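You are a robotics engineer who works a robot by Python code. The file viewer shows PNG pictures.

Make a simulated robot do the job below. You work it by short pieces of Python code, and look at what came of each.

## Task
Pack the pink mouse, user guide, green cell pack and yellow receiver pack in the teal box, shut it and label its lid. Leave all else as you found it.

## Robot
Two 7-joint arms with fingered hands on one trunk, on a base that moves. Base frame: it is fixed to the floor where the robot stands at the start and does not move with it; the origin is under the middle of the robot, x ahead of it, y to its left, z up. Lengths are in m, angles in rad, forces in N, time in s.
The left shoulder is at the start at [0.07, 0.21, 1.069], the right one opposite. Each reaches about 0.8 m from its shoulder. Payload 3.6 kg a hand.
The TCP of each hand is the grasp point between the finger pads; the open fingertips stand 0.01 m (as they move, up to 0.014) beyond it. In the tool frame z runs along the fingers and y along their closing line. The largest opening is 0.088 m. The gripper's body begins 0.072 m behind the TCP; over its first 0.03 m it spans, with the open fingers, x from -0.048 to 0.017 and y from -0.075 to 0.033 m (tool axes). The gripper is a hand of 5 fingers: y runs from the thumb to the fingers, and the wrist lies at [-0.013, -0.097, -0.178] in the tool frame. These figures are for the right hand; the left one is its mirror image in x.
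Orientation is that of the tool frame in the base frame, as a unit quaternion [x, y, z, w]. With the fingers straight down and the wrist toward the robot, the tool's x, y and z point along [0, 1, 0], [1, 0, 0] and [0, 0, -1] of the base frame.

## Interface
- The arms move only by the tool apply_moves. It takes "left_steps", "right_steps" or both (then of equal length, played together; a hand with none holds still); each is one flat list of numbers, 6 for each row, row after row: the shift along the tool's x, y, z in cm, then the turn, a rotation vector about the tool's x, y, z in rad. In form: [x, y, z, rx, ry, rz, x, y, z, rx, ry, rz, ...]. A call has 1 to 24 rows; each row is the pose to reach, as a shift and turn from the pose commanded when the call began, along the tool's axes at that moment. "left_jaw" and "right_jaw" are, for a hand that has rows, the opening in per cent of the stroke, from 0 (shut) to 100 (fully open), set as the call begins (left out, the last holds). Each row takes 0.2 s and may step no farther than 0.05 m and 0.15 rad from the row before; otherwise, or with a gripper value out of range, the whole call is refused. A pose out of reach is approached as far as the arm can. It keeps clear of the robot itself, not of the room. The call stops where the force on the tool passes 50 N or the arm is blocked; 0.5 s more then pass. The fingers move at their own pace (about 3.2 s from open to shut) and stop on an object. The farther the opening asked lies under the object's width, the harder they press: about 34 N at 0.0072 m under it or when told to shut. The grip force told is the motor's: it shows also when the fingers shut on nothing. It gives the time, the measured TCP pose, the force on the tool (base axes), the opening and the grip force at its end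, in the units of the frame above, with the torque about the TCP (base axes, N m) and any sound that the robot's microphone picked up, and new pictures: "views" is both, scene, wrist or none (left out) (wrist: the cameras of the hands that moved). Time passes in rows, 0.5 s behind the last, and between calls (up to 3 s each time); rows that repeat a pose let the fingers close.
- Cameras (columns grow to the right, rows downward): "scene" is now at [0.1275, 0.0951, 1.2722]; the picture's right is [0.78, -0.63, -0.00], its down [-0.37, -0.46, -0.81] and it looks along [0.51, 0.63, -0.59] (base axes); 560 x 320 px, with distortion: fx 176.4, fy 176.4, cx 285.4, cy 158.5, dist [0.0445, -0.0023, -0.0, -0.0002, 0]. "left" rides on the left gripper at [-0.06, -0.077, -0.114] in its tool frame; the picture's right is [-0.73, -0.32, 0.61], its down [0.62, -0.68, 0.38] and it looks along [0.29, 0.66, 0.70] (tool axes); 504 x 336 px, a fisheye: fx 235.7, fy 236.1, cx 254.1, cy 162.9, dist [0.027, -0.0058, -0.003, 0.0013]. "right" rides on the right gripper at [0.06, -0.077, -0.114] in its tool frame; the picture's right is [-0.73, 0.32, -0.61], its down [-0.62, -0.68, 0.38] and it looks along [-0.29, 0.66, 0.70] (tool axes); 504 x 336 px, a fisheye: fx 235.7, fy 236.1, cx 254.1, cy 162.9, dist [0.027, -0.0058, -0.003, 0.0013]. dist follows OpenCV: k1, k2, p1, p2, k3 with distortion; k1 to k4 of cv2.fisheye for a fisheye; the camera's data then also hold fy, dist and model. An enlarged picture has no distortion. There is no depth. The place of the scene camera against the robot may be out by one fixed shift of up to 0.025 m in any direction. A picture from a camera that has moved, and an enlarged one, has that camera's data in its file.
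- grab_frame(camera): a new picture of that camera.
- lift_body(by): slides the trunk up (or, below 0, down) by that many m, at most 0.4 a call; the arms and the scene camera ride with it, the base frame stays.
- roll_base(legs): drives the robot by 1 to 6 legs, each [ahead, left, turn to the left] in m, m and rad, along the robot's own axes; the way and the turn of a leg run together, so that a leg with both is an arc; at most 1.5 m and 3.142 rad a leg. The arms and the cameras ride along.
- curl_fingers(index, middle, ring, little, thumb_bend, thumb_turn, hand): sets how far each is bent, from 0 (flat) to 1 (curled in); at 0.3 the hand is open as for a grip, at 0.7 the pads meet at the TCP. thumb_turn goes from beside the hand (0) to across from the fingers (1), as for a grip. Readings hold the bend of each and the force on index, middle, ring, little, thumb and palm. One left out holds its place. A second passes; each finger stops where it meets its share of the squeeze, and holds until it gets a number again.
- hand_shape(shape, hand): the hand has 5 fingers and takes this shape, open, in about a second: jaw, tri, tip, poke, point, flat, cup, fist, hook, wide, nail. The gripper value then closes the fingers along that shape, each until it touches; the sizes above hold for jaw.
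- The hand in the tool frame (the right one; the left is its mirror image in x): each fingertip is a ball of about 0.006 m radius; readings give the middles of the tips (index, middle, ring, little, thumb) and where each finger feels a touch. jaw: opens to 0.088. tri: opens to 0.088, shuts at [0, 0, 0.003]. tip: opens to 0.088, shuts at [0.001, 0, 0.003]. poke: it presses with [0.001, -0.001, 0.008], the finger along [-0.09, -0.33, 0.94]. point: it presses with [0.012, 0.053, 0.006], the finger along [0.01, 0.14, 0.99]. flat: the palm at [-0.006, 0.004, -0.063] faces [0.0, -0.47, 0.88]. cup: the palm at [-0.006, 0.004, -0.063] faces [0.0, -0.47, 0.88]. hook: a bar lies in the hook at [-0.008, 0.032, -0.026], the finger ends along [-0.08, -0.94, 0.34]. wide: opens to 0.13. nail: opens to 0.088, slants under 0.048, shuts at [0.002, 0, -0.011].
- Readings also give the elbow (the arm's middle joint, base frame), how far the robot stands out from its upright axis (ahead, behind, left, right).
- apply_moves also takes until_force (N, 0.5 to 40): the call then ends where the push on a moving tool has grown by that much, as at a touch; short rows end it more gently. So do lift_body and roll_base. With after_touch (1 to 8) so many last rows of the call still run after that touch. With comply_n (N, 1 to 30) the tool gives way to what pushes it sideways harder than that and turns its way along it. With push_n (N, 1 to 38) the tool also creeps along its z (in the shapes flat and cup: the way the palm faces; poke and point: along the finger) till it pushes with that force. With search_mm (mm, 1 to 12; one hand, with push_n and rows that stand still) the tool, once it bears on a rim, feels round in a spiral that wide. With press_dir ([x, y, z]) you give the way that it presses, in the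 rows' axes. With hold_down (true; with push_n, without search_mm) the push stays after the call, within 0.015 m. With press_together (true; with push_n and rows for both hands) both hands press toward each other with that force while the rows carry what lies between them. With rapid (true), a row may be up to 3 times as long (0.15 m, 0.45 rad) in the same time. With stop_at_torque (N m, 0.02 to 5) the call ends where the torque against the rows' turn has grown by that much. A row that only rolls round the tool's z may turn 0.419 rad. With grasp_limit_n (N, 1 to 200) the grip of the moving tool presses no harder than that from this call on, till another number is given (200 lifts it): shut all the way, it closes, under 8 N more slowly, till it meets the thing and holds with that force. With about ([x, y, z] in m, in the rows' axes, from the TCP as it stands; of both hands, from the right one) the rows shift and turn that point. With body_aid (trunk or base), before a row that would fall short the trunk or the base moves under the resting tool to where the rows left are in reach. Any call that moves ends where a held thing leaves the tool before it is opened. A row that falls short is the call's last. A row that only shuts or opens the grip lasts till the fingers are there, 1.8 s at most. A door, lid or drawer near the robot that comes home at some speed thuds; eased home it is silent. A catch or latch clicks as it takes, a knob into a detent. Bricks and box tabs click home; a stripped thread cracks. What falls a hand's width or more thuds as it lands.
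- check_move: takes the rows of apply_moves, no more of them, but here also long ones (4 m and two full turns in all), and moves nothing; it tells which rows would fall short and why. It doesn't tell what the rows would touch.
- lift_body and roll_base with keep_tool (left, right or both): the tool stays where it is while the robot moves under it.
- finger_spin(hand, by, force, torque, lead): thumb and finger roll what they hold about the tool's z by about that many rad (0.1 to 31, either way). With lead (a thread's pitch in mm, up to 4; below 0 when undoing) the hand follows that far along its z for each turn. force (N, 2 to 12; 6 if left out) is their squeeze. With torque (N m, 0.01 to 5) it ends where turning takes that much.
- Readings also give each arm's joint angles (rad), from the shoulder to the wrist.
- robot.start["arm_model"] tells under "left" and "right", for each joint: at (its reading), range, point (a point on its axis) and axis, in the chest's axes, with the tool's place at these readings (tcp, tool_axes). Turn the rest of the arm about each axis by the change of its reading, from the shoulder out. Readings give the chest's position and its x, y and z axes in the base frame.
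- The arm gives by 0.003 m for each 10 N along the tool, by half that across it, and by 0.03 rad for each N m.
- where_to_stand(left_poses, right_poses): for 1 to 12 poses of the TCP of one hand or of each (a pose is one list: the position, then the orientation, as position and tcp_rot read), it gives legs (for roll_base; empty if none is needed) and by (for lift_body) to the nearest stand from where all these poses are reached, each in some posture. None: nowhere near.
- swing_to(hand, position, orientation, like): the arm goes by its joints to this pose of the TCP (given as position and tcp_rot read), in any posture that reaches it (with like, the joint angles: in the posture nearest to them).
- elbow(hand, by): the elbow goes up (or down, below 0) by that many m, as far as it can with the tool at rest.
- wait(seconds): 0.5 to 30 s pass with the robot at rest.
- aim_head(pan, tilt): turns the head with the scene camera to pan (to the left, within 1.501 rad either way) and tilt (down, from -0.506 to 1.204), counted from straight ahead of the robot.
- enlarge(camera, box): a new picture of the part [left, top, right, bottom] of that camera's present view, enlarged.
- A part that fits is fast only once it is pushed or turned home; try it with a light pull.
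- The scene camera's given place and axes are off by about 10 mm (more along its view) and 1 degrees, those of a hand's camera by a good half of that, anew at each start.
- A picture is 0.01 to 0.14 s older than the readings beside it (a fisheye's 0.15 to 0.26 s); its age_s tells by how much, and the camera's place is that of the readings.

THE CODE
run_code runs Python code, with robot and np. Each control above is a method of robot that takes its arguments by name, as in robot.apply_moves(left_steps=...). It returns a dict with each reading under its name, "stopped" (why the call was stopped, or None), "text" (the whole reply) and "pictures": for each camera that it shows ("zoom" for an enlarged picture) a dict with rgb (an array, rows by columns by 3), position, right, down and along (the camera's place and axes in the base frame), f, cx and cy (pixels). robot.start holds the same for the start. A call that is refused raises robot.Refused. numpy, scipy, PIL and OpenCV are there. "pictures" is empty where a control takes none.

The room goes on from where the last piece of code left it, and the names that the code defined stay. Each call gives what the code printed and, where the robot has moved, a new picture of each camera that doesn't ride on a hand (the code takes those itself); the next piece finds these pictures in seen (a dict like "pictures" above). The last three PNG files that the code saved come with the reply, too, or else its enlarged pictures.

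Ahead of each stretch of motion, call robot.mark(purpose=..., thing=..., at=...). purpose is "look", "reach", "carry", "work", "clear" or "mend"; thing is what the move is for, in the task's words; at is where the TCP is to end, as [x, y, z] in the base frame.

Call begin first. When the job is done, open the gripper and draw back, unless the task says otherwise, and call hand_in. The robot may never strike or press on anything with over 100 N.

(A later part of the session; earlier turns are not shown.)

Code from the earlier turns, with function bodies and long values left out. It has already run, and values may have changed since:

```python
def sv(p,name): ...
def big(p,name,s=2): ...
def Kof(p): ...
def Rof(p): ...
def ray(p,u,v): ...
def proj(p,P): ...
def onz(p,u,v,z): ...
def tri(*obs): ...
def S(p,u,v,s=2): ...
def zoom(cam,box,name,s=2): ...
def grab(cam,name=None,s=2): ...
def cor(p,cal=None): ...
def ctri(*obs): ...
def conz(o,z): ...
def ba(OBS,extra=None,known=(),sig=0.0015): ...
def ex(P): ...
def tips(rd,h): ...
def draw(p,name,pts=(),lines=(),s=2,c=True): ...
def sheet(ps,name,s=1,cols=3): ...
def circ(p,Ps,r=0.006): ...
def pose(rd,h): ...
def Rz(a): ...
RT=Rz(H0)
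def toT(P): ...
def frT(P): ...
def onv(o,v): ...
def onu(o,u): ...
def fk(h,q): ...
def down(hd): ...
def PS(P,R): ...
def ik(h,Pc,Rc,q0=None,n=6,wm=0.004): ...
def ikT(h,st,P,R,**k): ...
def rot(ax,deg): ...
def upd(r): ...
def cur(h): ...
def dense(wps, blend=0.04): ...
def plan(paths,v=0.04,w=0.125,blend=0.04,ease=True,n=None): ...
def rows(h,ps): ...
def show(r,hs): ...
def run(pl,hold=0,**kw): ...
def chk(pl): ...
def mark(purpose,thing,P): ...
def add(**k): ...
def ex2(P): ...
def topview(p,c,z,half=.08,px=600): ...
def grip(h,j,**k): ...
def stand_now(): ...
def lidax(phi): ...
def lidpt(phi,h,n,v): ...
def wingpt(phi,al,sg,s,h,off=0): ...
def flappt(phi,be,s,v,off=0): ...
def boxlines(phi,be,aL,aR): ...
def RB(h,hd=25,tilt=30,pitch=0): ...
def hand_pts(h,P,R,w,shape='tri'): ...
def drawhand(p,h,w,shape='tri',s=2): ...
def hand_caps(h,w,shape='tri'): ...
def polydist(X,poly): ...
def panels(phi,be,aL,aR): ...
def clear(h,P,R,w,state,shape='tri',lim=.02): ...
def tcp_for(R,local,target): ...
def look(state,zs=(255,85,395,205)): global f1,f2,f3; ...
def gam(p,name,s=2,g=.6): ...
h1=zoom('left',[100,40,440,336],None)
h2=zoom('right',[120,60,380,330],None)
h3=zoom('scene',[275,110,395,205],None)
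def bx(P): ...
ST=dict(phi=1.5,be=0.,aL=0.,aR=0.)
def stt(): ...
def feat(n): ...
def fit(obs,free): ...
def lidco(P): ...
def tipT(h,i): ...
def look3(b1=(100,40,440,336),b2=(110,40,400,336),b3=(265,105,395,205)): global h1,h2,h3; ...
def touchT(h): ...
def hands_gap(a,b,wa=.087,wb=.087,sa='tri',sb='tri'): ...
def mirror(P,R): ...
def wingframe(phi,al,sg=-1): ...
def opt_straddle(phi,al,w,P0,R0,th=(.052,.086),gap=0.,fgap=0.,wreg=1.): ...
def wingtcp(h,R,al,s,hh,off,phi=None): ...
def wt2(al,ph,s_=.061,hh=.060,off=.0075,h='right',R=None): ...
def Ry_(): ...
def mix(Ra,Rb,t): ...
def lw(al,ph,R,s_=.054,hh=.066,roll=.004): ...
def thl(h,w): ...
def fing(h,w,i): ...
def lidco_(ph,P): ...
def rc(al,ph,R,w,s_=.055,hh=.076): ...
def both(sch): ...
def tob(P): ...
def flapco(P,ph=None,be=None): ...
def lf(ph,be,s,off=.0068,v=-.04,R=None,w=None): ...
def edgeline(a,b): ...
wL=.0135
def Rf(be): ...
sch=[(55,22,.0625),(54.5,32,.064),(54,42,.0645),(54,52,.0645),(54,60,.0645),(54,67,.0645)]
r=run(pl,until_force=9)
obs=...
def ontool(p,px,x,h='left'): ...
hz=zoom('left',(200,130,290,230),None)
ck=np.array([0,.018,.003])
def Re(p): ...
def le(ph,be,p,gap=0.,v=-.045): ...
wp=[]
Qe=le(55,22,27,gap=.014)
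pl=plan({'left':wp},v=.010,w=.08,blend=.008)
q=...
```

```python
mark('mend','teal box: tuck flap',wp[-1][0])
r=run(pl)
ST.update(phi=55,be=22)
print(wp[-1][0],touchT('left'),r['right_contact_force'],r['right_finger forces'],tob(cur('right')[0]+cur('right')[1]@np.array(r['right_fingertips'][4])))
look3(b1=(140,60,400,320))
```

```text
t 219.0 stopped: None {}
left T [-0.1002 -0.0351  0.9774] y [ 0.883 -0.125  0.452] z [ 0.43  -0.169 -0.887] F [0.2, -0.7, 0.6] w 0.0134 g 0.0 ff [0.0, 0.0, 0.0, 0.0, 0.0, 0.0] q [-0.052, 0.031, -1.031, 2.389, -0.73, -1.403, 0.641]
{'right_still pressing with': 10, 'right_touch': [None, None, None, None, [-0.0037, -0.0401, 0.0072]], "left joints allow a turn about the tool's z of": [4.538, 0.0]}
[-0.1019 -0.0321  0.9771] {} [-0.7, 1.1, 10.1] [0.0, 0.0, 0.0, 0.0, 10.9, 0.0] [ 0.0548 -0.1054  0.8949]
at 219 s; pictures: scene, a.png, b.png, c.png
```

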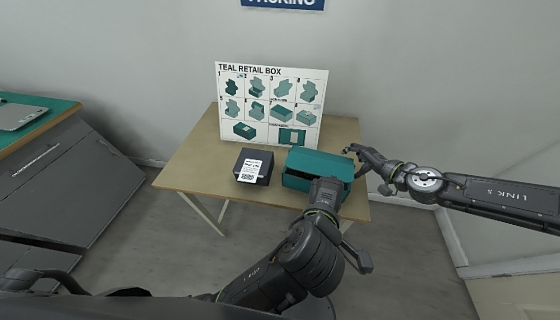

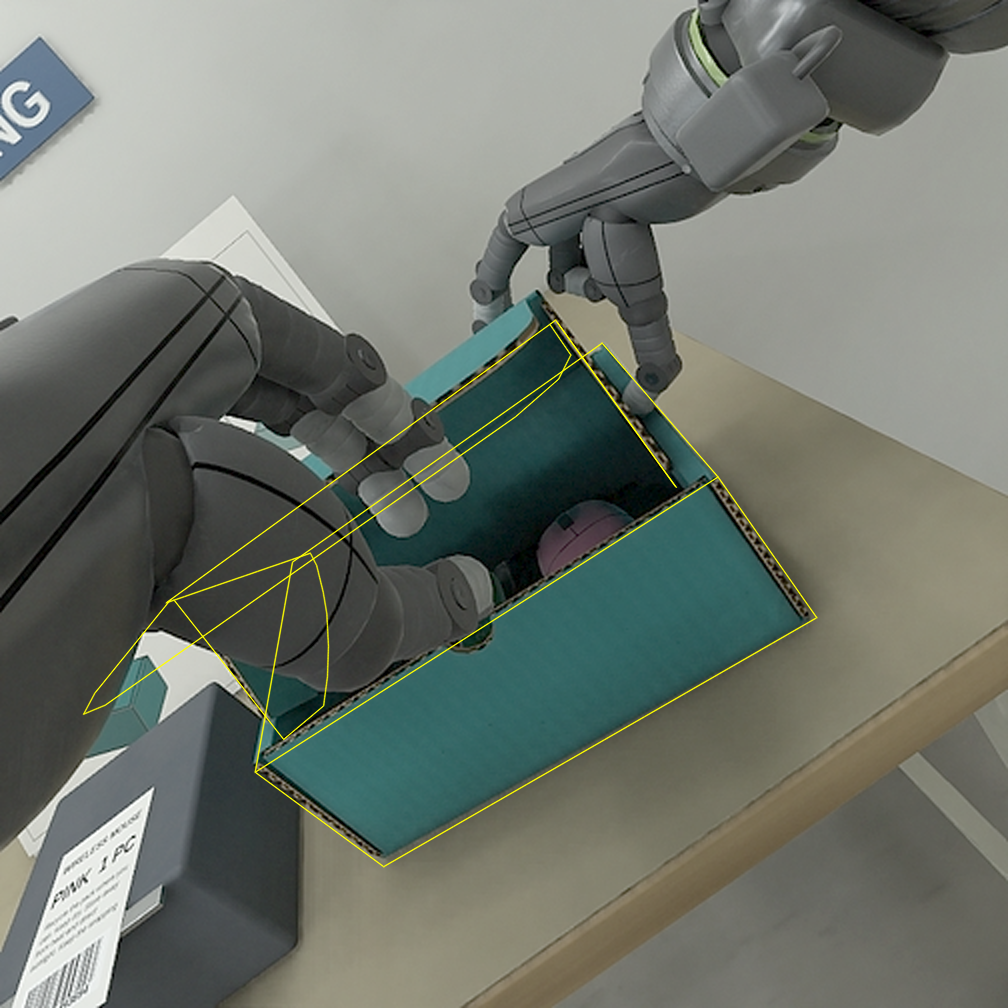

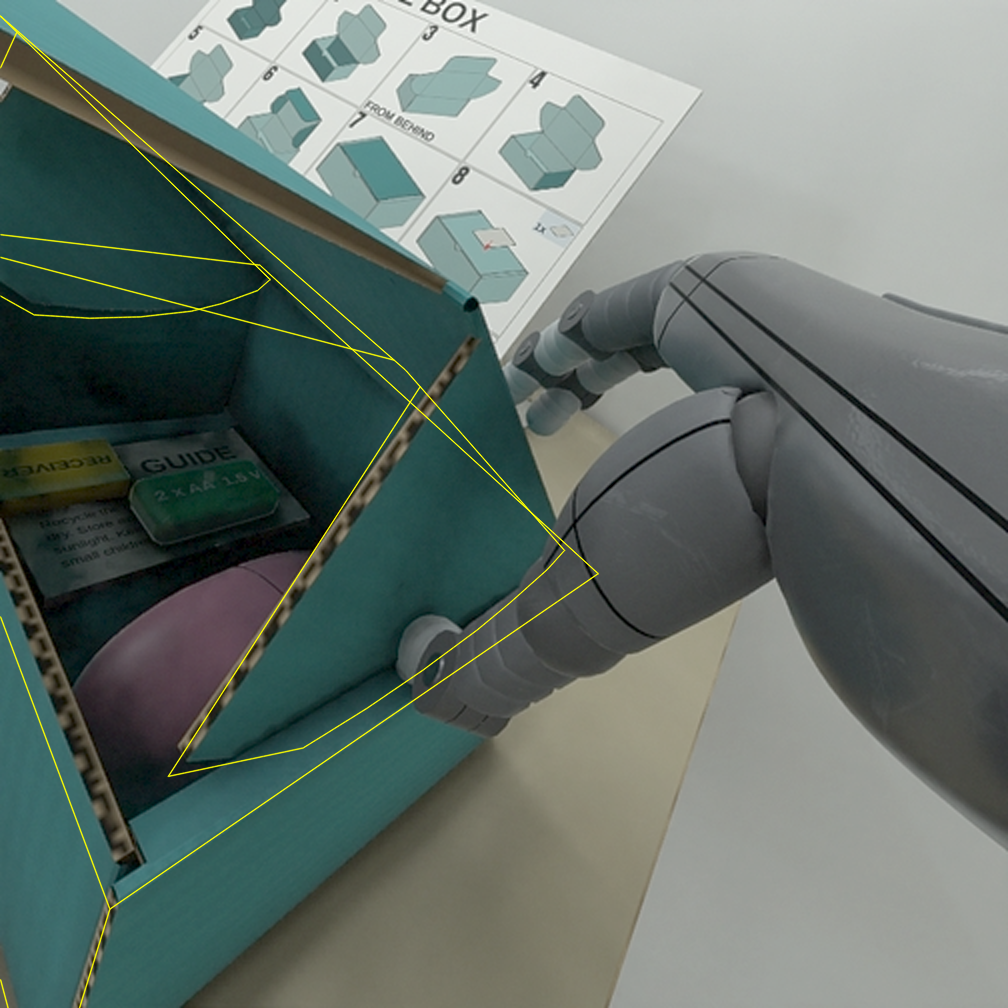

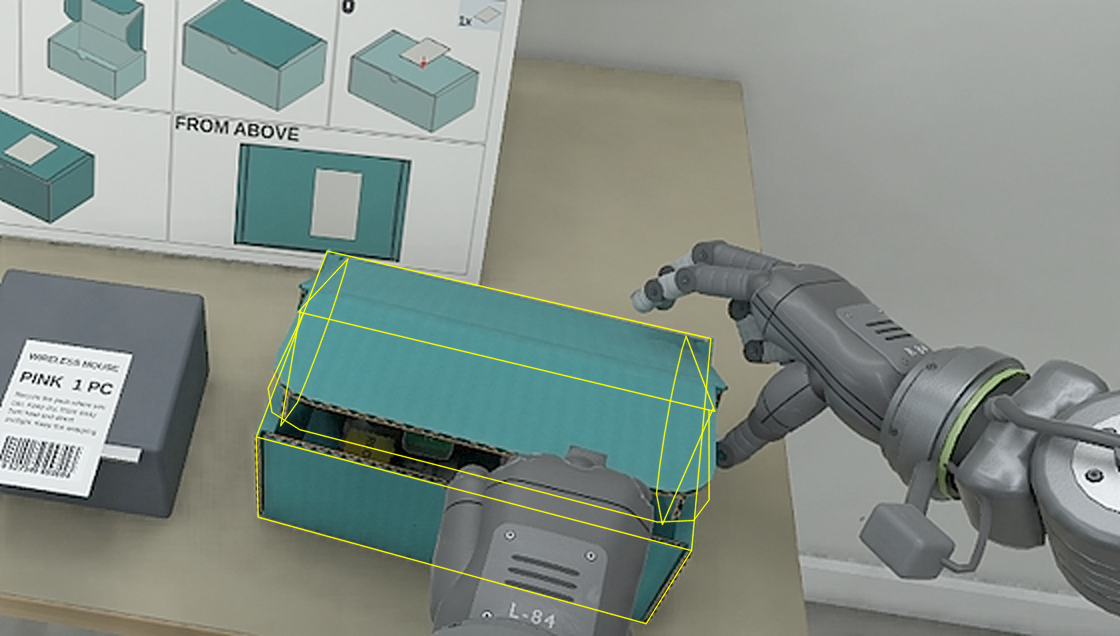

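```python
ST.update(phi=49,be=24)
obs=[('FRB',S(h3,642,625)),('FLB',S(h3,261,516)),('FRT',S(h3,689,551)),('FLT',S(h3,259,436)),('front',S(h2,35,622)),('front',S(h2,126,858)),('CR',S(h1,537,292)),('CR',S(h2,470,303)),('CL',S(h3,301,286)),('CR',S(h3,724,388)),('tip',S(h1,440,402)),('tip',S(h1,485,366)),('tip',S(h3,350,412)),('tip',S(h3,480,445)),('front',S(h1,290,735)),('front',S(h1,690,489)),('WRa',S(h2,186,752))]
fit(obs,['u','v','yaw','phi','be'])
P0,R0=cur('left')
Ee=edgeline((h1,(440,402),(485,366)),(h3,(350,412),(480,445)));print(Ee,flapco(Ee),R0.T@(Ee-P0))
ph0,be0=ST['phi'],ST['be']
sch=[(ph0,be0,29,.010),(ph0,be0,29,.003),(ph0,34,29,.002),(50,45,30,.001),(51,58,31,0),(51,70,32,0),(50,85,34,0),(47,100,36,0),(45,112,38,0)]
wp=[le(*a) for a in sch]
for a,(Q,R) in zip(sch,wp): print(a,Q.round(4))
c=chk({'left':wp})
```

```text
{'u': -0.0119, 'v': -0.0084, 'yaw': -7.9039, 'pitch': 0.0, 'phi': 50.004, 'be': 25.1759, 'aL': 87, 'aR': 90.7006} [('FRB', 2.7), ('FLB', 1.3), ('FRT', 1.5), ('FLT', 1.1), ('front', 2.2), ('front', 1.8), ('CR', 0.8), ('CR', 1.4), ('CL', 1.5), ('CR', 0.8), ('tip', 0.4), ('tip', 1.2), ('tip', 1.1), ('tip', 1.0), ('front', 3.2), ('front', 0.4), ('WRa', 2.1)]
[-0.0611 -0.0405  0.9861] [ 0.0785 -0.0476  0.0001] [0.0012 0.0392 0.0101]
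(50.00398789646807, 25.17593197831368, 29, 0.01) [-0.0876 -0.0339  0.9799]
(50.00398789646807, 25.17593197831368, 29, 0.003) [-0.0807 -0.0349  0.9799]
(50.00398789646807, 34, 29, 0.002) [-0.0819 -0.0347  0.968 ]
(50, 45, 30, 0.001) [-0.0809 -0.0349  0.9527]
(51, 58, 31, 0) [-0.0773 -0.0354  0.9319]
(51, 70, 32, 0) [-0.0703 -0.0364  0.9167]
(50, 85, 34, 0) [-0.0569 -0.0382  0.9028]
(47, 100, 36, 0) [-0.0396 -0.0406  0.897 ]
(45, 112, 38, 0) [-0.0242 -0.0427  0.8932]
9 rows: every row is in reach
left fingertips at the last pose, as now bent (base frame): [[0.659, 0.084, 0.9], [0.659, 0.098, 0.898], [0.612, 0.109, 0.925], [0.606, 0.119, 0.928], [0.639, 0.087, 0.885]]
at 219 s; pictures: scene
```

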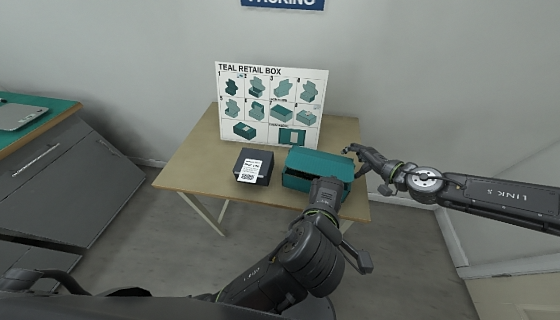

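```python
sch=[(50,25,28,.012),(50,25,28,.003),(47,34,28,.002),(46,44,29,.002),(46,52,30,.002),(46,60,31,.002)]
wp=[le(*a) for a in sch]
pl=plan({'left':wp},v=.005,blend=.004)
mark('work','teal box: tuck flap',wp[-1][0])
r=run(pl,until_force=10,left_jaw=0)
ST.update(phi=46,be=60)
print(wp[-1][0],touchT('left'),r['left_fingertips'],r['right_contact_force'],r['right_finger forces'])
look3(b1=(140,60,400,320),b2=(20,20,330,330))
```

```text
t 222.2 stopped: None {}
left T [-0.0726 -0.0348  0.9441] y [ 0.85  -0.109  0.516] z [ 0.495 -0.173 -0.852] F [0.1, -0.7, 0.5] w 0.0004 g 3.1 ff [0.0, 0.0, 0.0, 0.0, 0.0, 0.0] q [-0.084, 0.08, -0.967, 2.264, -0.761, -1.183, 0.747]
{'right_still pressing with': 10, 'right_touch': [None, None, None, None, [-0.0039, -0.0402, 0.0076]], "left joints allow a turn about the tool's z of": [4.538, -0.349]}
[-0.0731 -0.036   0.9443] {} [[-0.0066, 0.0037, 0.0038], [0.0078, 0.0019, 0.0033], [0.0211, -0.0054, -0.0508], [0.0296, -0.0069, -0.0561], [-0.0009, -0.004, 0.002]] [-0.4, 1.5, 10.3] [0.1, 0.0, 0.0, 0.0, 10.5, 0.0]
at 222 s; pictures: scene, a.png, b.png, c.png
```

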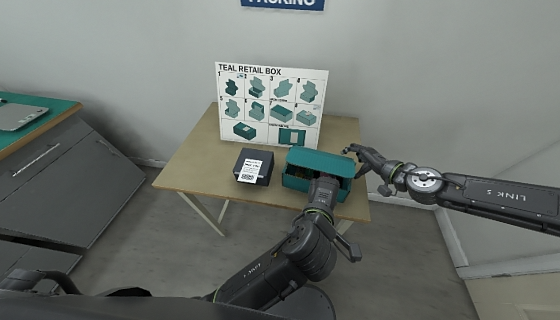

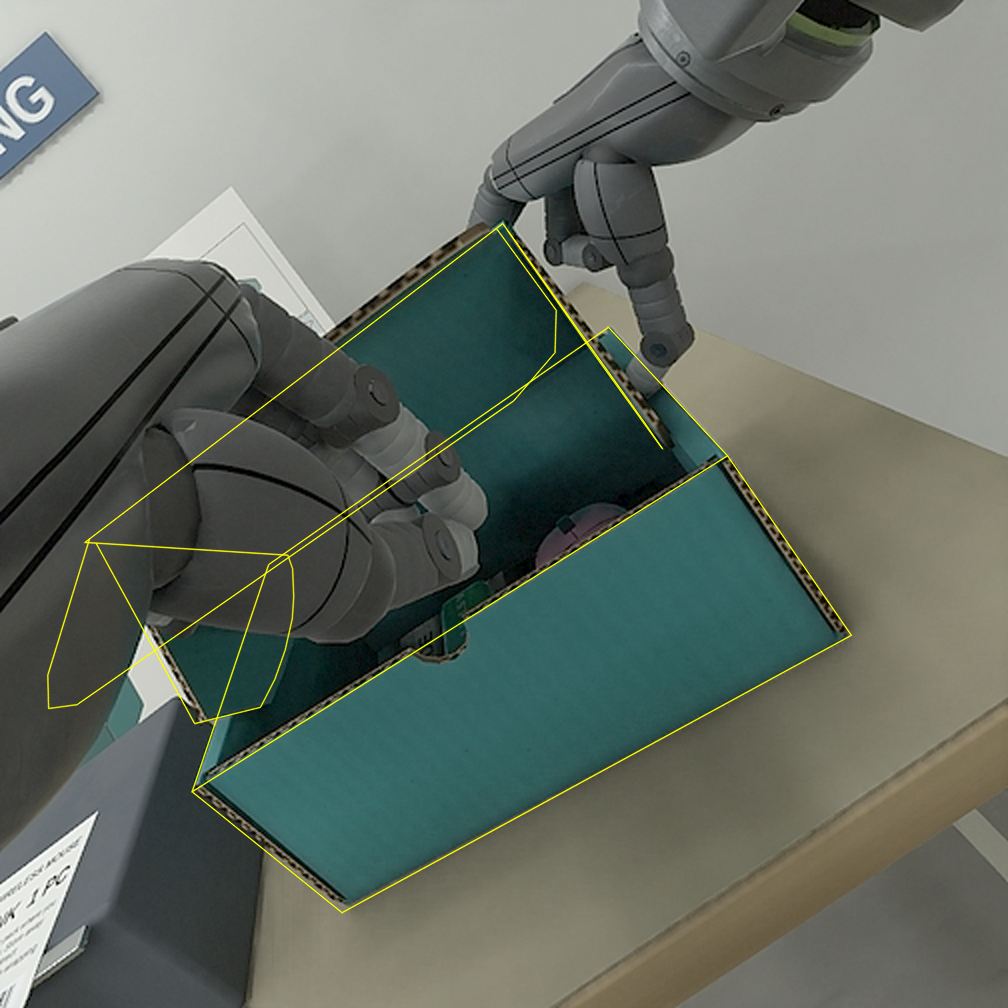

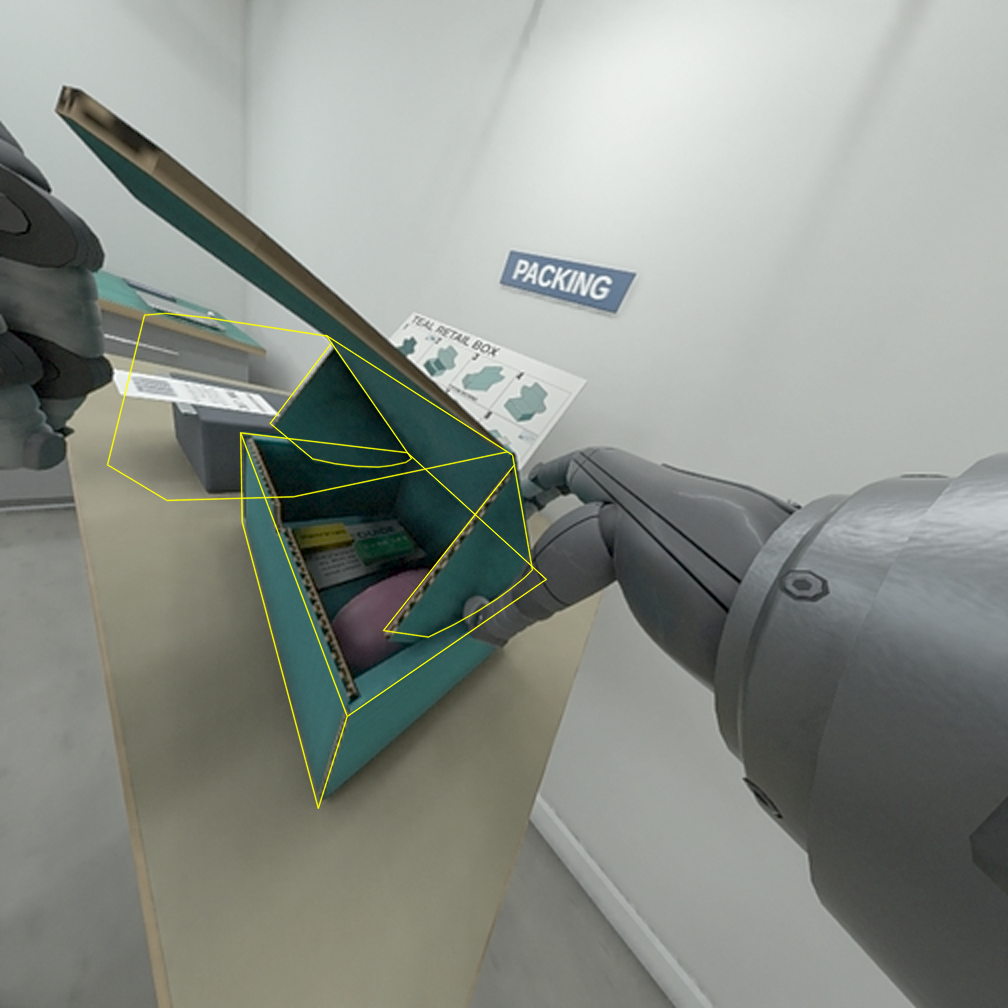

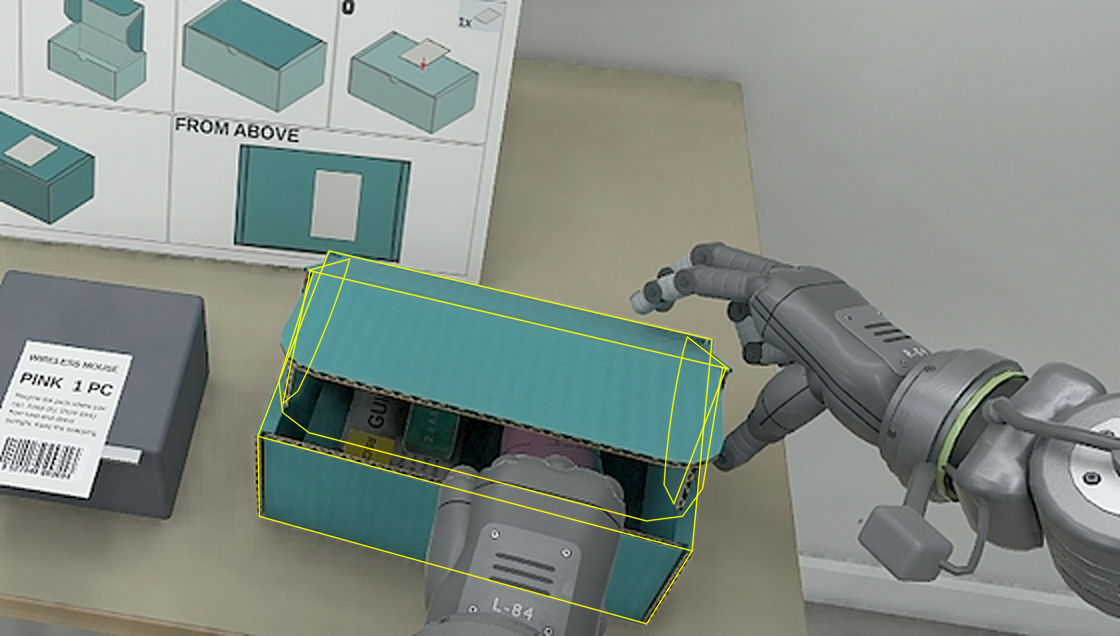

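```python
ST.update(phi=46,be=25)
obs=[('FRB',S(h3,642,625)),('FLB',S(h3,261,516)),('FRT',S(h3,689,551)),('FLT',S(h3,259,436)),('CR',S(h1,503,222)),('CL',S(h3,306,269)),('CR',S(h3,729,370)),('tip',S(h1,345,327)),('tip',S(h1,440,254)),('tip',S(h3,350,386)),('tip',S(h3,620,452)),('front',S(h1,230,757)),('front',S(h1,700,467))]
fit(obs,['phi','be'])
SP=[(np.array([.0075,.002,.0033]),.006),(np.array([.011,-.001,.0098]),0),(np.array([.0075,.0165,-.002]),.0075),(np.array([-.0066,.0037,.0038]),.006)]
def Rg(p,t=10): return Ry_()@RB('left',0,t,p)
def lg(ph,be,s,p,t=10,gap=0.,v=-.04):
    R=Rg(p,t);c=flappt(ph,be,s,v,0);n=flappt(ph,be,s,v,1)-c
    Q=tcp_for(R,SP[0][0],c);d=min((Q+R@a-c)@n-r_ for a,r_ in SP)
    return Q+n*(.0013+gap-d),R
P0,R0=cur('left')
A=lg(ST['phi'],ST['be'],.063,44,gap=.010)
wp=[(np.array([-.098,-.034,.975]),Rg(36)),(np.array([-.09,-.034,A[0][2]+.006]),Rg(42)),A]
pl=plan({'left':wp},v=.016,w=.08,blend=.02);c=chk(pl)
for P,R in pl['left']: print(P.round(3),clear('left',P,R,0,stt(),lim=.02))
sch=[(46,26,.063,44),(58,32,.063,44),(72,34,.063,44),(85,36,.063,44),(85,50,.064,40),(83,66,.064,30,14),(79,80,.064,22,18),(72,91,.064,20,20),(60,104,.064,20,20),(50,112,.064,20,20)]
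q=r['left_joint angles']
for a in sch:
    Q,R=lg(*a);q,e,el=ikT('left',stand_now(),Q,R,n=1,q0=q);print(a,Q.round(3),clear('left',Q,R,0,(a[0],a[1],88,90),lim=.02),hands_gap((Q,R),cur('right'),0,.064),q.round(2),round(e,4))
c=chk({'left':wp+[lg(*a) for a in sch]})
```

```text
{'u': -0.0119, 'v': -0.0084, 'yaw': -7.9039, 'pitch': 0.0, 'phi': 45.8312, 'be': 30.8279, 'aL': 87, 'aR': 90.7006} [('FRB', 2.4), ('FLB', 1.1), ('FRT', 1.2), ('FLT', 0.9), ('CR', 0.4), ('CL', 1.0), ('CR', 1.1), ('tip', 1.5), ('tip', 1.5), ('tip', 2.2), ('tip', 2.9), ('front', 2.3), ('front', 0.7)]
9 rows: every row is in reach
left fingertips at the last pose, as now bent (base frame): [[0.636, 0.076, 1.008], [0.634, 0.091, 1.006], [0.591, 0.106, 1.038], [0.586, 0.115, 1.039], [0.63, 0.081, 1.003]]
[-0.078 -0.035  0.951] flap:mid0=-1,mid1=0,ind0=6
[-0.088 -0.034  0.963] flap:mid1=10,mid0=12,ind1=16
[-0.094 -0.034  0.976] flap:mid1=16,mid2=17
[-0.095 -0.034  0.991] 
[-0.089 -0.034  1.005] 
[-0.076 -0.037  1.01 ] flap:mid2=17
[-0.061 -0.039  1.009] flap:th2=8,mid2=11,ind2=14
[-0.046 -0.042  1.007] flap:th2=3,th1=11,mid2=13
[-0.041 -0.043  1.006] flap:th2=3,th1=7,mid2=13
(46, 26, 0.063, 44) [-0.042 -0.042  1.001] flap:th2=-8,th1=1,mid2=3 (74, 'ind2', 'cam') [-0.06  0.05 -0.89  2.28 -0.77 -0.96  0.72] 0.0001
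(58, 32, 0.063, 44) [-0.063 -0.039  0.962] flap:th2=-4,mid2=4,th1=5 (71, 'ind1', 'cam') [-0.14  0.14 -0.93  2.24 -0.91 -0.88  0.89] 0.0001
(72, 34, 0.063, 44) [-0.076 -0.038  0.916] flap:th2=-1,mid2=3,ind2=6 (80, 'ind0', 'cam') [-0.18  0.21 -0.96  2.14 -1.07 -0.81  1.12] 0.0
(85, 36, 0.063, 44) [-0.078 -0.037  0.871] flap:th2=1,mid2=2,ind2=5 (102, 'ind1', 'th1') [-0.17  0.24 -0.98  2.   -1.21 -0.77  1.34] 0.0
(85, 50, 0.064, 40) [-0.07  -0.039  0.857] flap:mid2=0,th2=2,ind2=3 (96, 'ind1', 'th2') [-0.14  0.22 -0.96  1.97 -1.1  -0.78  1.27] 0.0
(83, 66, 0.064, 30, 14) [-0.061 -0.039  0.853] lid:mid0=20 | flap:mid1=-1,mid2=0,ind2=5 | rim:mid0=14,mid1=15 (88, 'ind1', 'th2') [-0.09  0.22 -0.91  2.03 -0.71 -0.84  1.05] 0.0
(79, 80, 0.064, 22, 18) [-0.055 -0.04   0.858] lid:mid0=15,mid1=16,ind0=19 | flap:mid1=-3,mid2=-1,mid0=1 | rim:mid0=4,mid1=4,ind1=12 (79, 'ind0', 'th2') [-0.04  0.21 -0.85  2.06 -0.42 -0.93  0.91] 0.0
(72, 91, 0.064, 20, 20) [-0.048 -0.041  0.871] lid:mid0=13,mid1=16,ind0=16 | flap:mid1=-3,mid0=-2,mid2=-2 | rim:mid1=-1,mid2=3,ind1=6 (73, 'ind1', 'th2') [ 0.    0.21 -0.84  2.09 -0.31 -0.98  0.88] 0.0001
(60, 104, 0.064, 20, 20) [-0.036 -0.042  0.895] lid:mid0=13,mid1=16,ind0=16 | flap:mid0=-3,mid1=-3,mid2=-2 | rim:mid2=6,ind2=10,mid1=11 (65, 'ind1', 'th1') [ 0.05  0.17 -0.81  2.12 -0.26 -1.06  0.83] 0.0001
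(50, 112, 0.064, 20, 20) [-0.025 -0.044  0.915] lid:mid0=14,mid1=16,ind0=17 | flap:mid1=-3,mid0=-2,mid2=-2 (62, 'ind1', 'th1') [ 0.1   0.15 -0.8   2.13 -0.22 -1.12  0.8 ] 0.0001
13 rows: every row is in reach
left fingertips at the last pose, as now bent (base frame): [[0.651, 0.079, 0.917], [0.649, 0.093, 0.912], [0.622, 0.12, 0.953], [0.619, 0.13, 0.954], [0.644, 0.084, 0.913]]
at 222 s; pictures: scene
```

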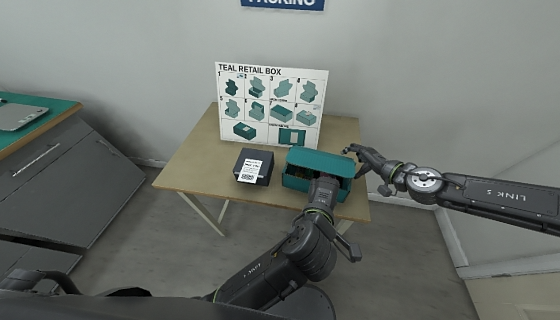

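```python
SP.append((np.array([-.001,-.004,.002]),.007))
A=lg(46,28,.058,38,gap=.008)
wp=[(np.array([-.090,-.034,.948]),Rg(32,7)),(np.array([-.099,-.034,.978]),Rg(36)),(np.array([-.088,-.035,A[0][2]+.008]),Rg(40)),A]
pl=plan({'left':wp},v=.016,w=.08,blend=.018);c=chk(pl)
mark('mend','teal box: tuck flap',A[0])
r=run(pl)
P0,R0=cur('left');print([flapco(P0+R0@np.array(r['left_fingertips'][i])) for i in (0,1,4)])
sch=[(46,28,.058,38),(52,32,.058,38),(60,33,.058,38),(70,34,.059,38),(80,35,.060,38)]
wp=[lg(*a) for a in sch];pl=plan({'left':wp},v=.012,blend=.006);c=chk(pl)
if abs(flapco(P0+R0@np.array(r['left_fingertips'][1]))[0]-.058)<.006:
    mark('work','teal box: tuck flap',wp[-1][0])
    r=run(pl)
    ST.update(phi=80,be=35)
    print(wp[-1][0],touchT('left'),r['right_contact_force'],r['right_finger forces'])
look3(b1=(140,60,400,320),b2=(20,20,330,330))
```

```text
10 rows: every row is in reach
left fingertips at the last pose, as now bent (base frame): [[0.642, 0.077, 1.011], [0.641, 0.092, 1.009], [0.601, 0.108, 1.044], [0.597, 0.117, 1.047], [0.636, 0.082, 1.007]]
t 224.7 stopped: None {}
left T [-0.0354 -0.0448  1.0105] y [ 0.779 -0.109  0.617] z [ 0.577 -0.257 -0.775] F [-0.2, 0.5, -0.1] w 0.0004 g 3.0 ff [0.0, 0.0, 0.0, 0.1, 0.0, 0.0] q [0.105, 0.063, -0.942, 2.295, -0.637, -1.204, 0.728]
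{'right_still pressing with': 10, 'right_touch': [None, None, None, None, [-0.0044, -0.0408, 0.0065]], "left joints allow a turn about the tool's z of": [4.712, -0.349]}
[array([ 0.059 , -0.0554,  0.0249]), array([ 0.0585, -0.0412,  0.0223]), array([ 0.0645, -0.0484,  0.02  ])]
12 rows: every row is in reach
left fingertips at the last pose, as now bent (base frame): [[0.602, 0.072, 0.891], [0.6, 0.087, 0.889], [0.561, 0.103, 0.924], [0.556, 0.112, 0.926], [0.596, 0.077, 0.887]]
t 227.7 stopped: None {}
left T [-0.0739 -0.0373  0.8936] y [ 0.778 -0.11   0.619] z [ 0.579 -0.257 -0.774] F [-0.4, -1.1, 0.4] w 0.0004 g 13.3 ff [0.1, 0.0, 0.0, 0.0, 0.0, 0.1] q [-0.117, 0.227, -0.997, 2.117, -0.948, -0.906, 1.096]
{'right_still pressing with': 10, 'right_touch': [None, None, None, None, [-0.0044, -0.0401, 0.0069]], "left joints allow a turn about the tool's z of": [2.618, -0.698]}
[-0.0756 -0.0378  0.8904] {} [-0.4, 0.9, 9.8] [0.0, 0.0, 0.0, 0.0, 10.4, 0.0]
at 228 s; pictures: scene, a.png, b.png, c.png
```

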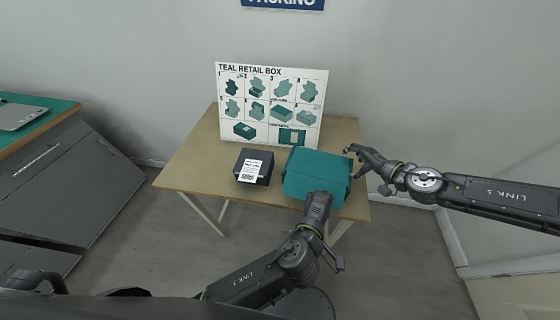

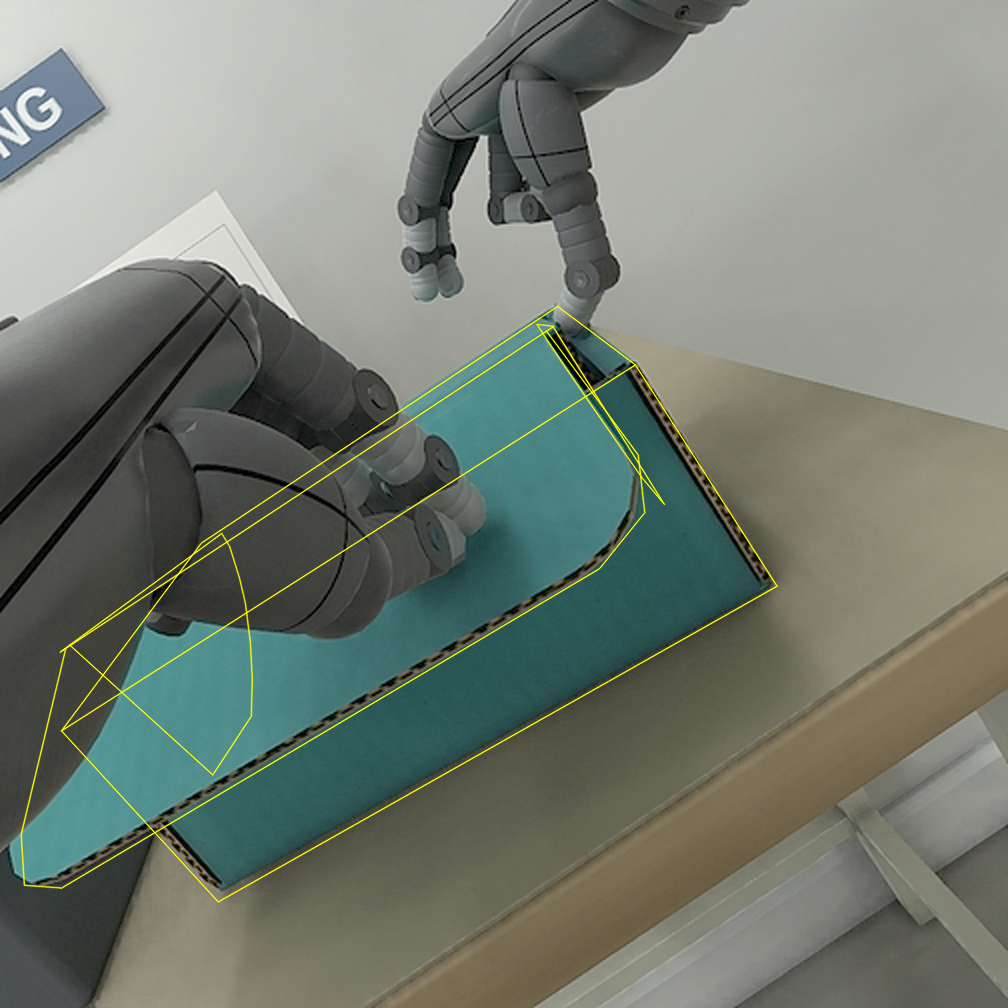

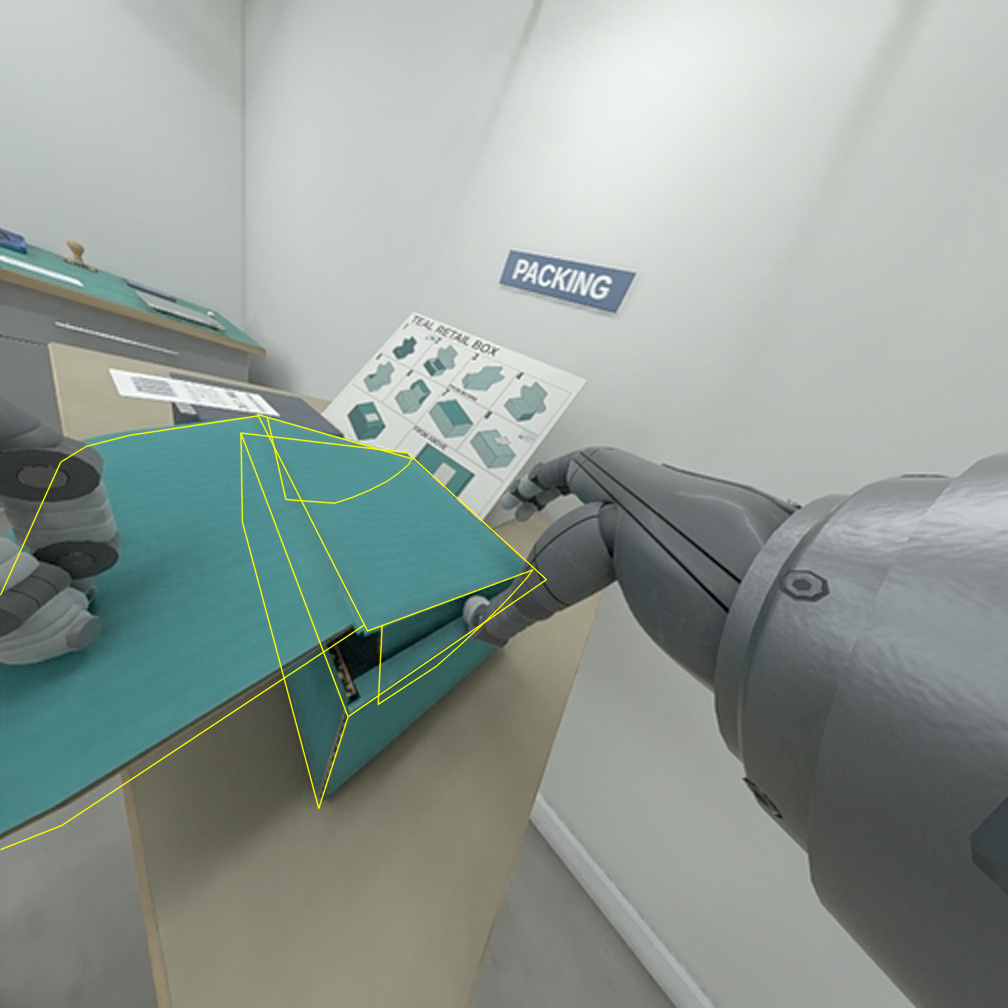

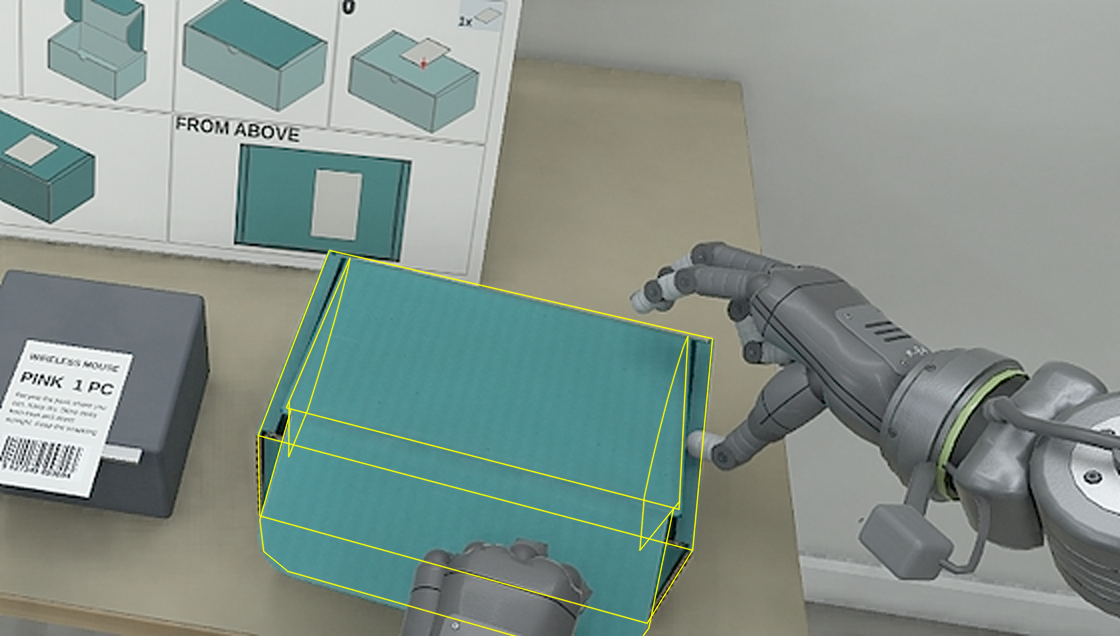

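```python
sch=[(84.5,38,.060,38),(84.5,48,.061,37),(83,60,.062,34,12),(81,70,.062,31,14),(78,79,.062,29,16)]
wp=[lg(*a) for a in sch];pl=plan({'left':wp},v=.005,blend=.004);c=chk(pl)
mark('work','teal box: tuck flap',wp[-1][0])
r=run(pl,until_force=9)
ST.update(phi=78,be=79)
print(wp[-1][0],touchT('left'),r['right_contact_force'],r['right_finger forces'],r['left_ft_torque'],r['left_fingertips'])
look3(b1=(140,60,400,320),b2=(20,20,330,330))
```

```text
12 rows: every row is in reach
left fingertips at the last pose, as now bent (base frame): [[0.617, 0.074, 0.859], [0.612, 0.09, 0.855], [0.587, 0.113, 0.897], [0.584, 0.123, 0.899], [0.623, 0.084, 0.865]]
t 230.9 stopped: None {}
left T [-0.0557 -0.0407  0.8603] y [ 0.866 -0.127  0.484] z [ 0.421 -0.339 -0.841] F [-5.0, -0.9, 1.3] w 0.0004 g 2.3 ff [7.5, 0.1, 0.0, 0.0, 0.0, 0.0] q [-0.028, 0.253, -0.941, 2.049, -0.625, -0.876, 1.063]
{'left_touch': [[-0.0077, 0.0014, 0.0042], None, None, None, None], 'right_still pressing with': 10, 'right_touch': [None, None, None, None, [-0.0047, -0.0399, 0.0068]], "left joints allow a turn about the tool's z of": [3.491, -0.698]}
[-0.0536 -0.0403  0.8617] {0: array([-0.0548, -0.0495,  0.8593])} [1.3, 0.3, 10.4] [0.0, 0.1, 0.0, 0.1, 10.1, 0.0] [-0.02, -0.01, -0.03] [[-0.0082, -0.0006, 0.0016], [0.0076, -0.0068, -0.0021], [0.0213, -0.0049, -0.0524], [0.0314, -0.0063, -0.0559], [-0.0001, 0.0039, -0.004]]
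at 231 s; pictures: scene, a.png, b.png, c.png
```

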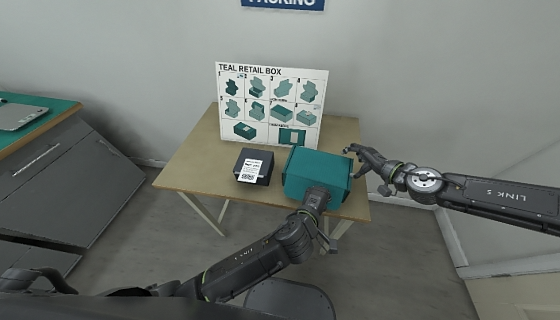

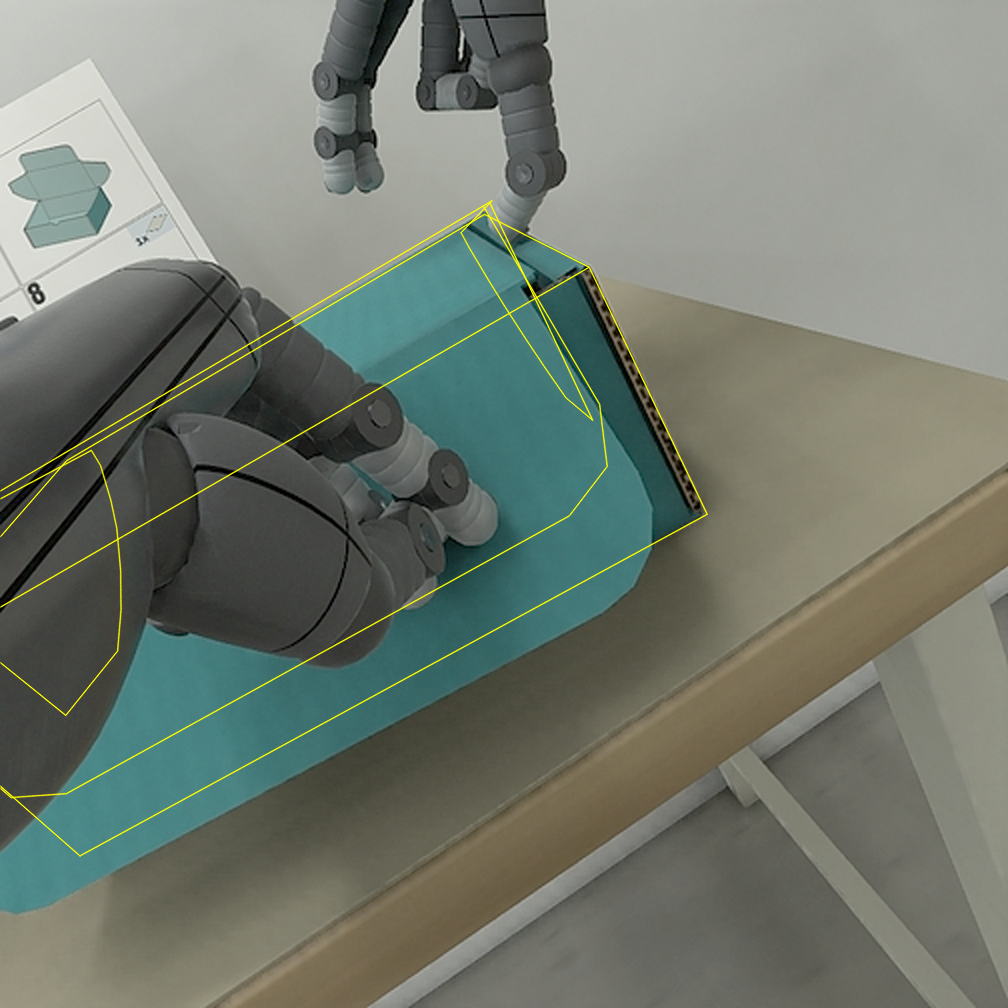

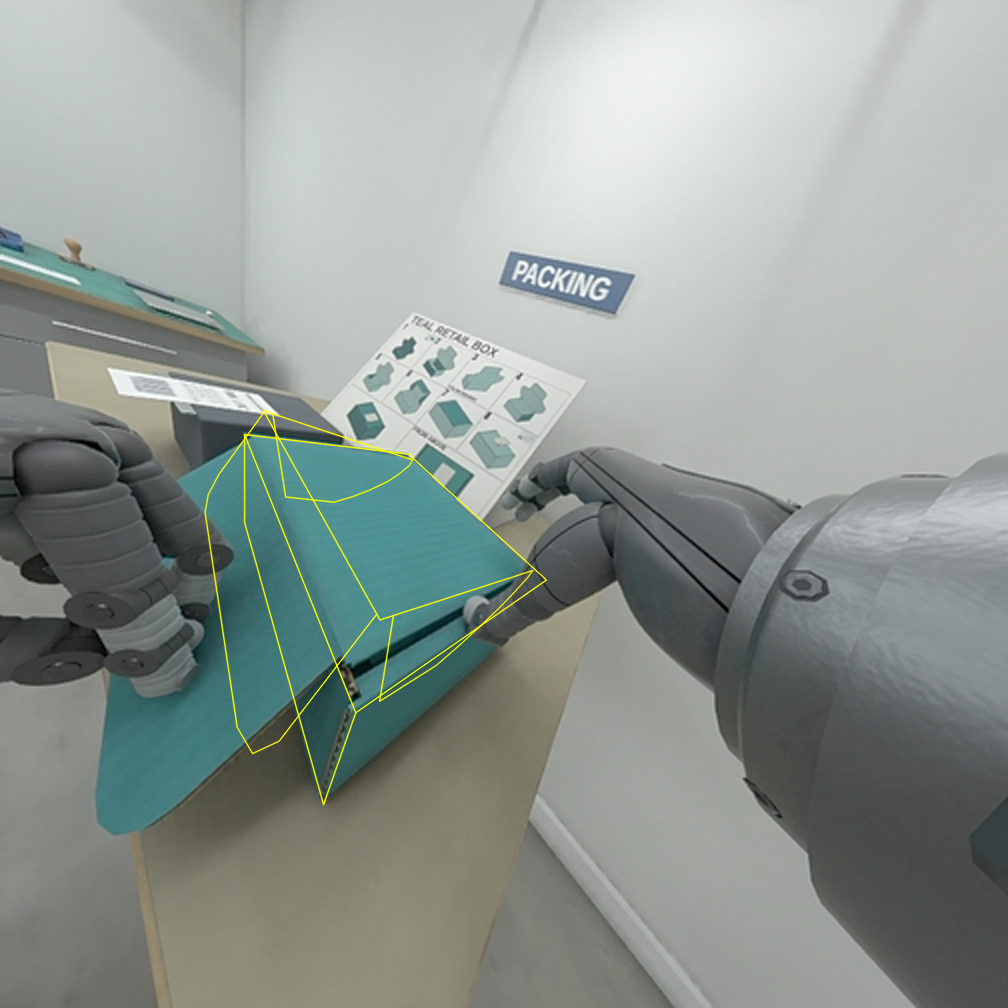

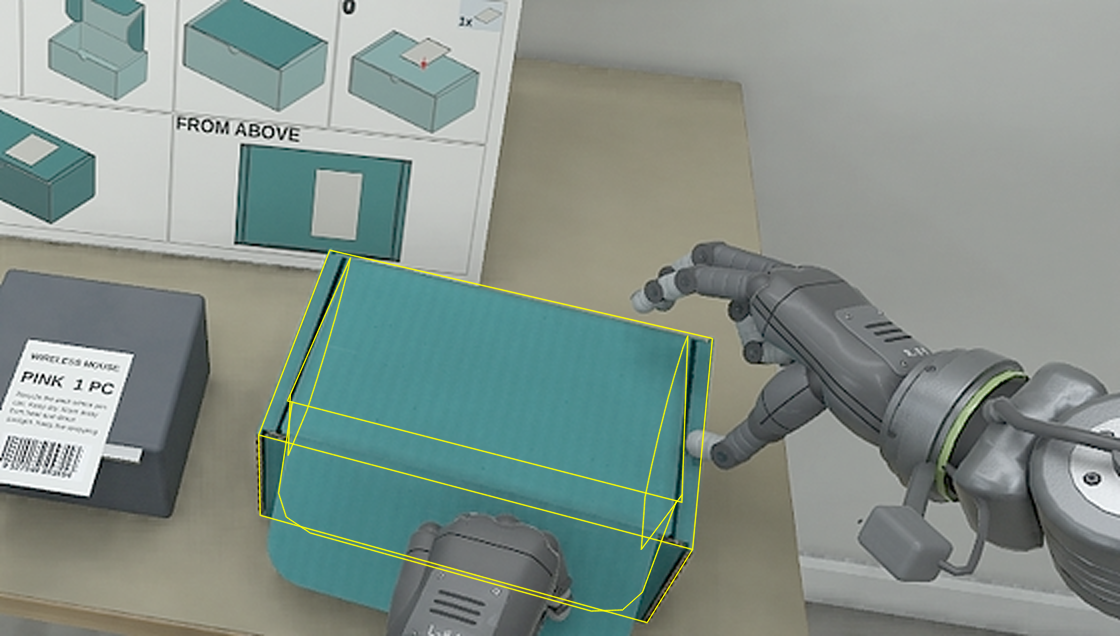

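```python
ST.update(phi=87,be=52)
obs=[('CR',S(h1,535,278)),('CR',S(h2,349,666)),('tip',S(h1,100,883)),('tip',S(h1,560,633)),('tip',S(h2,97,790)),('tip',S(h2,104,715)),('tip',S(h3,340,595))]
fit(obs,['phi','be'])
P0,R0=cur('left');print([flapco(P0+R0@np.array(r['left_fingertips'][i])) for i in (0,1,4)],flapco(touchT('left')[0]))
print(tob(P0),r['left_bend'])
for ph,be in [(87,55),(86,62),(84,70),(82,75),(80,79),(76,85),(70,92),(62,99)]:
    print(ph,be,'wall edge off',flapco(bx([-.003,-.04,.8845]),ph,be)[[0,2]],flapco(bx([0,-.04,.886]),ph,be)[[0,2]],tob(flappt(ph,be,.062,-.04)))
```

```text
{'u': -0.0119, 'v': -0.0084, 'yaw': -7.9039, 'pitch': 0.0, 'phi': 87.978, 'be': 45.5764, 'aL': 87, 'aR': 90.7006} [('CR', 0.5), ('CR', 2.9), ('tip', 0.2), ('tip', 0.1), ('tip', 0.0), ('tip', 0.3), ('tip', 0.8)]
[array([ 0.0485, -0.0553,  0.009 ]), array([ 0.0546, -0.0391,  0.0097]), array([ 0.0433, -0.046 ,  0.0109])] [ 0.0473 -0.0556  0.0059]
[-0.0384 -0.047   0.8603] [0.71, 0.75, 0.99, 1.0, 0.76, 1.0]
87 55 wall edge off [0.0073 0.0008] [ 0.0043 -0.0006] [-0.036  -0.04    0.8409]
86 62 wall edge off [0.0092 0.0005] [ 0.0063 -0.0012] [-0.0305 -0.04    0.8394]
84 70 wall edge off [ 0.0133 -0.0001] [ 0.0106 -0.0022] [-0.0245 -0.04    0.8408]
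82 75 wall edge off [ 0.0176 -0.0007] [ 0.015  -0.0028] [-0.021  -0.04    0.8439]
80 79 wall edge off [ 0.022 -0.001] [ 0.0195 -0.0033] [-0.0183 -0.04    0.8475]
76 85 wall edge off [ 0.031  -0.0013] [ 0.0286 -0.0037] [-0.0144 -0.04    0.8556]
70 92 wall edge off [ 0.0445 -0.001 ] [ 0.0421 -0.0034] [-0.0094 -0.04    0.8682]
62 99 wall edge off [ 0.0624 -0.0002] [ 0.06   -0.0026] [-0.0031 -0.04    0.8849]
at 231 s; pictures: none, as the robot has not moved
```

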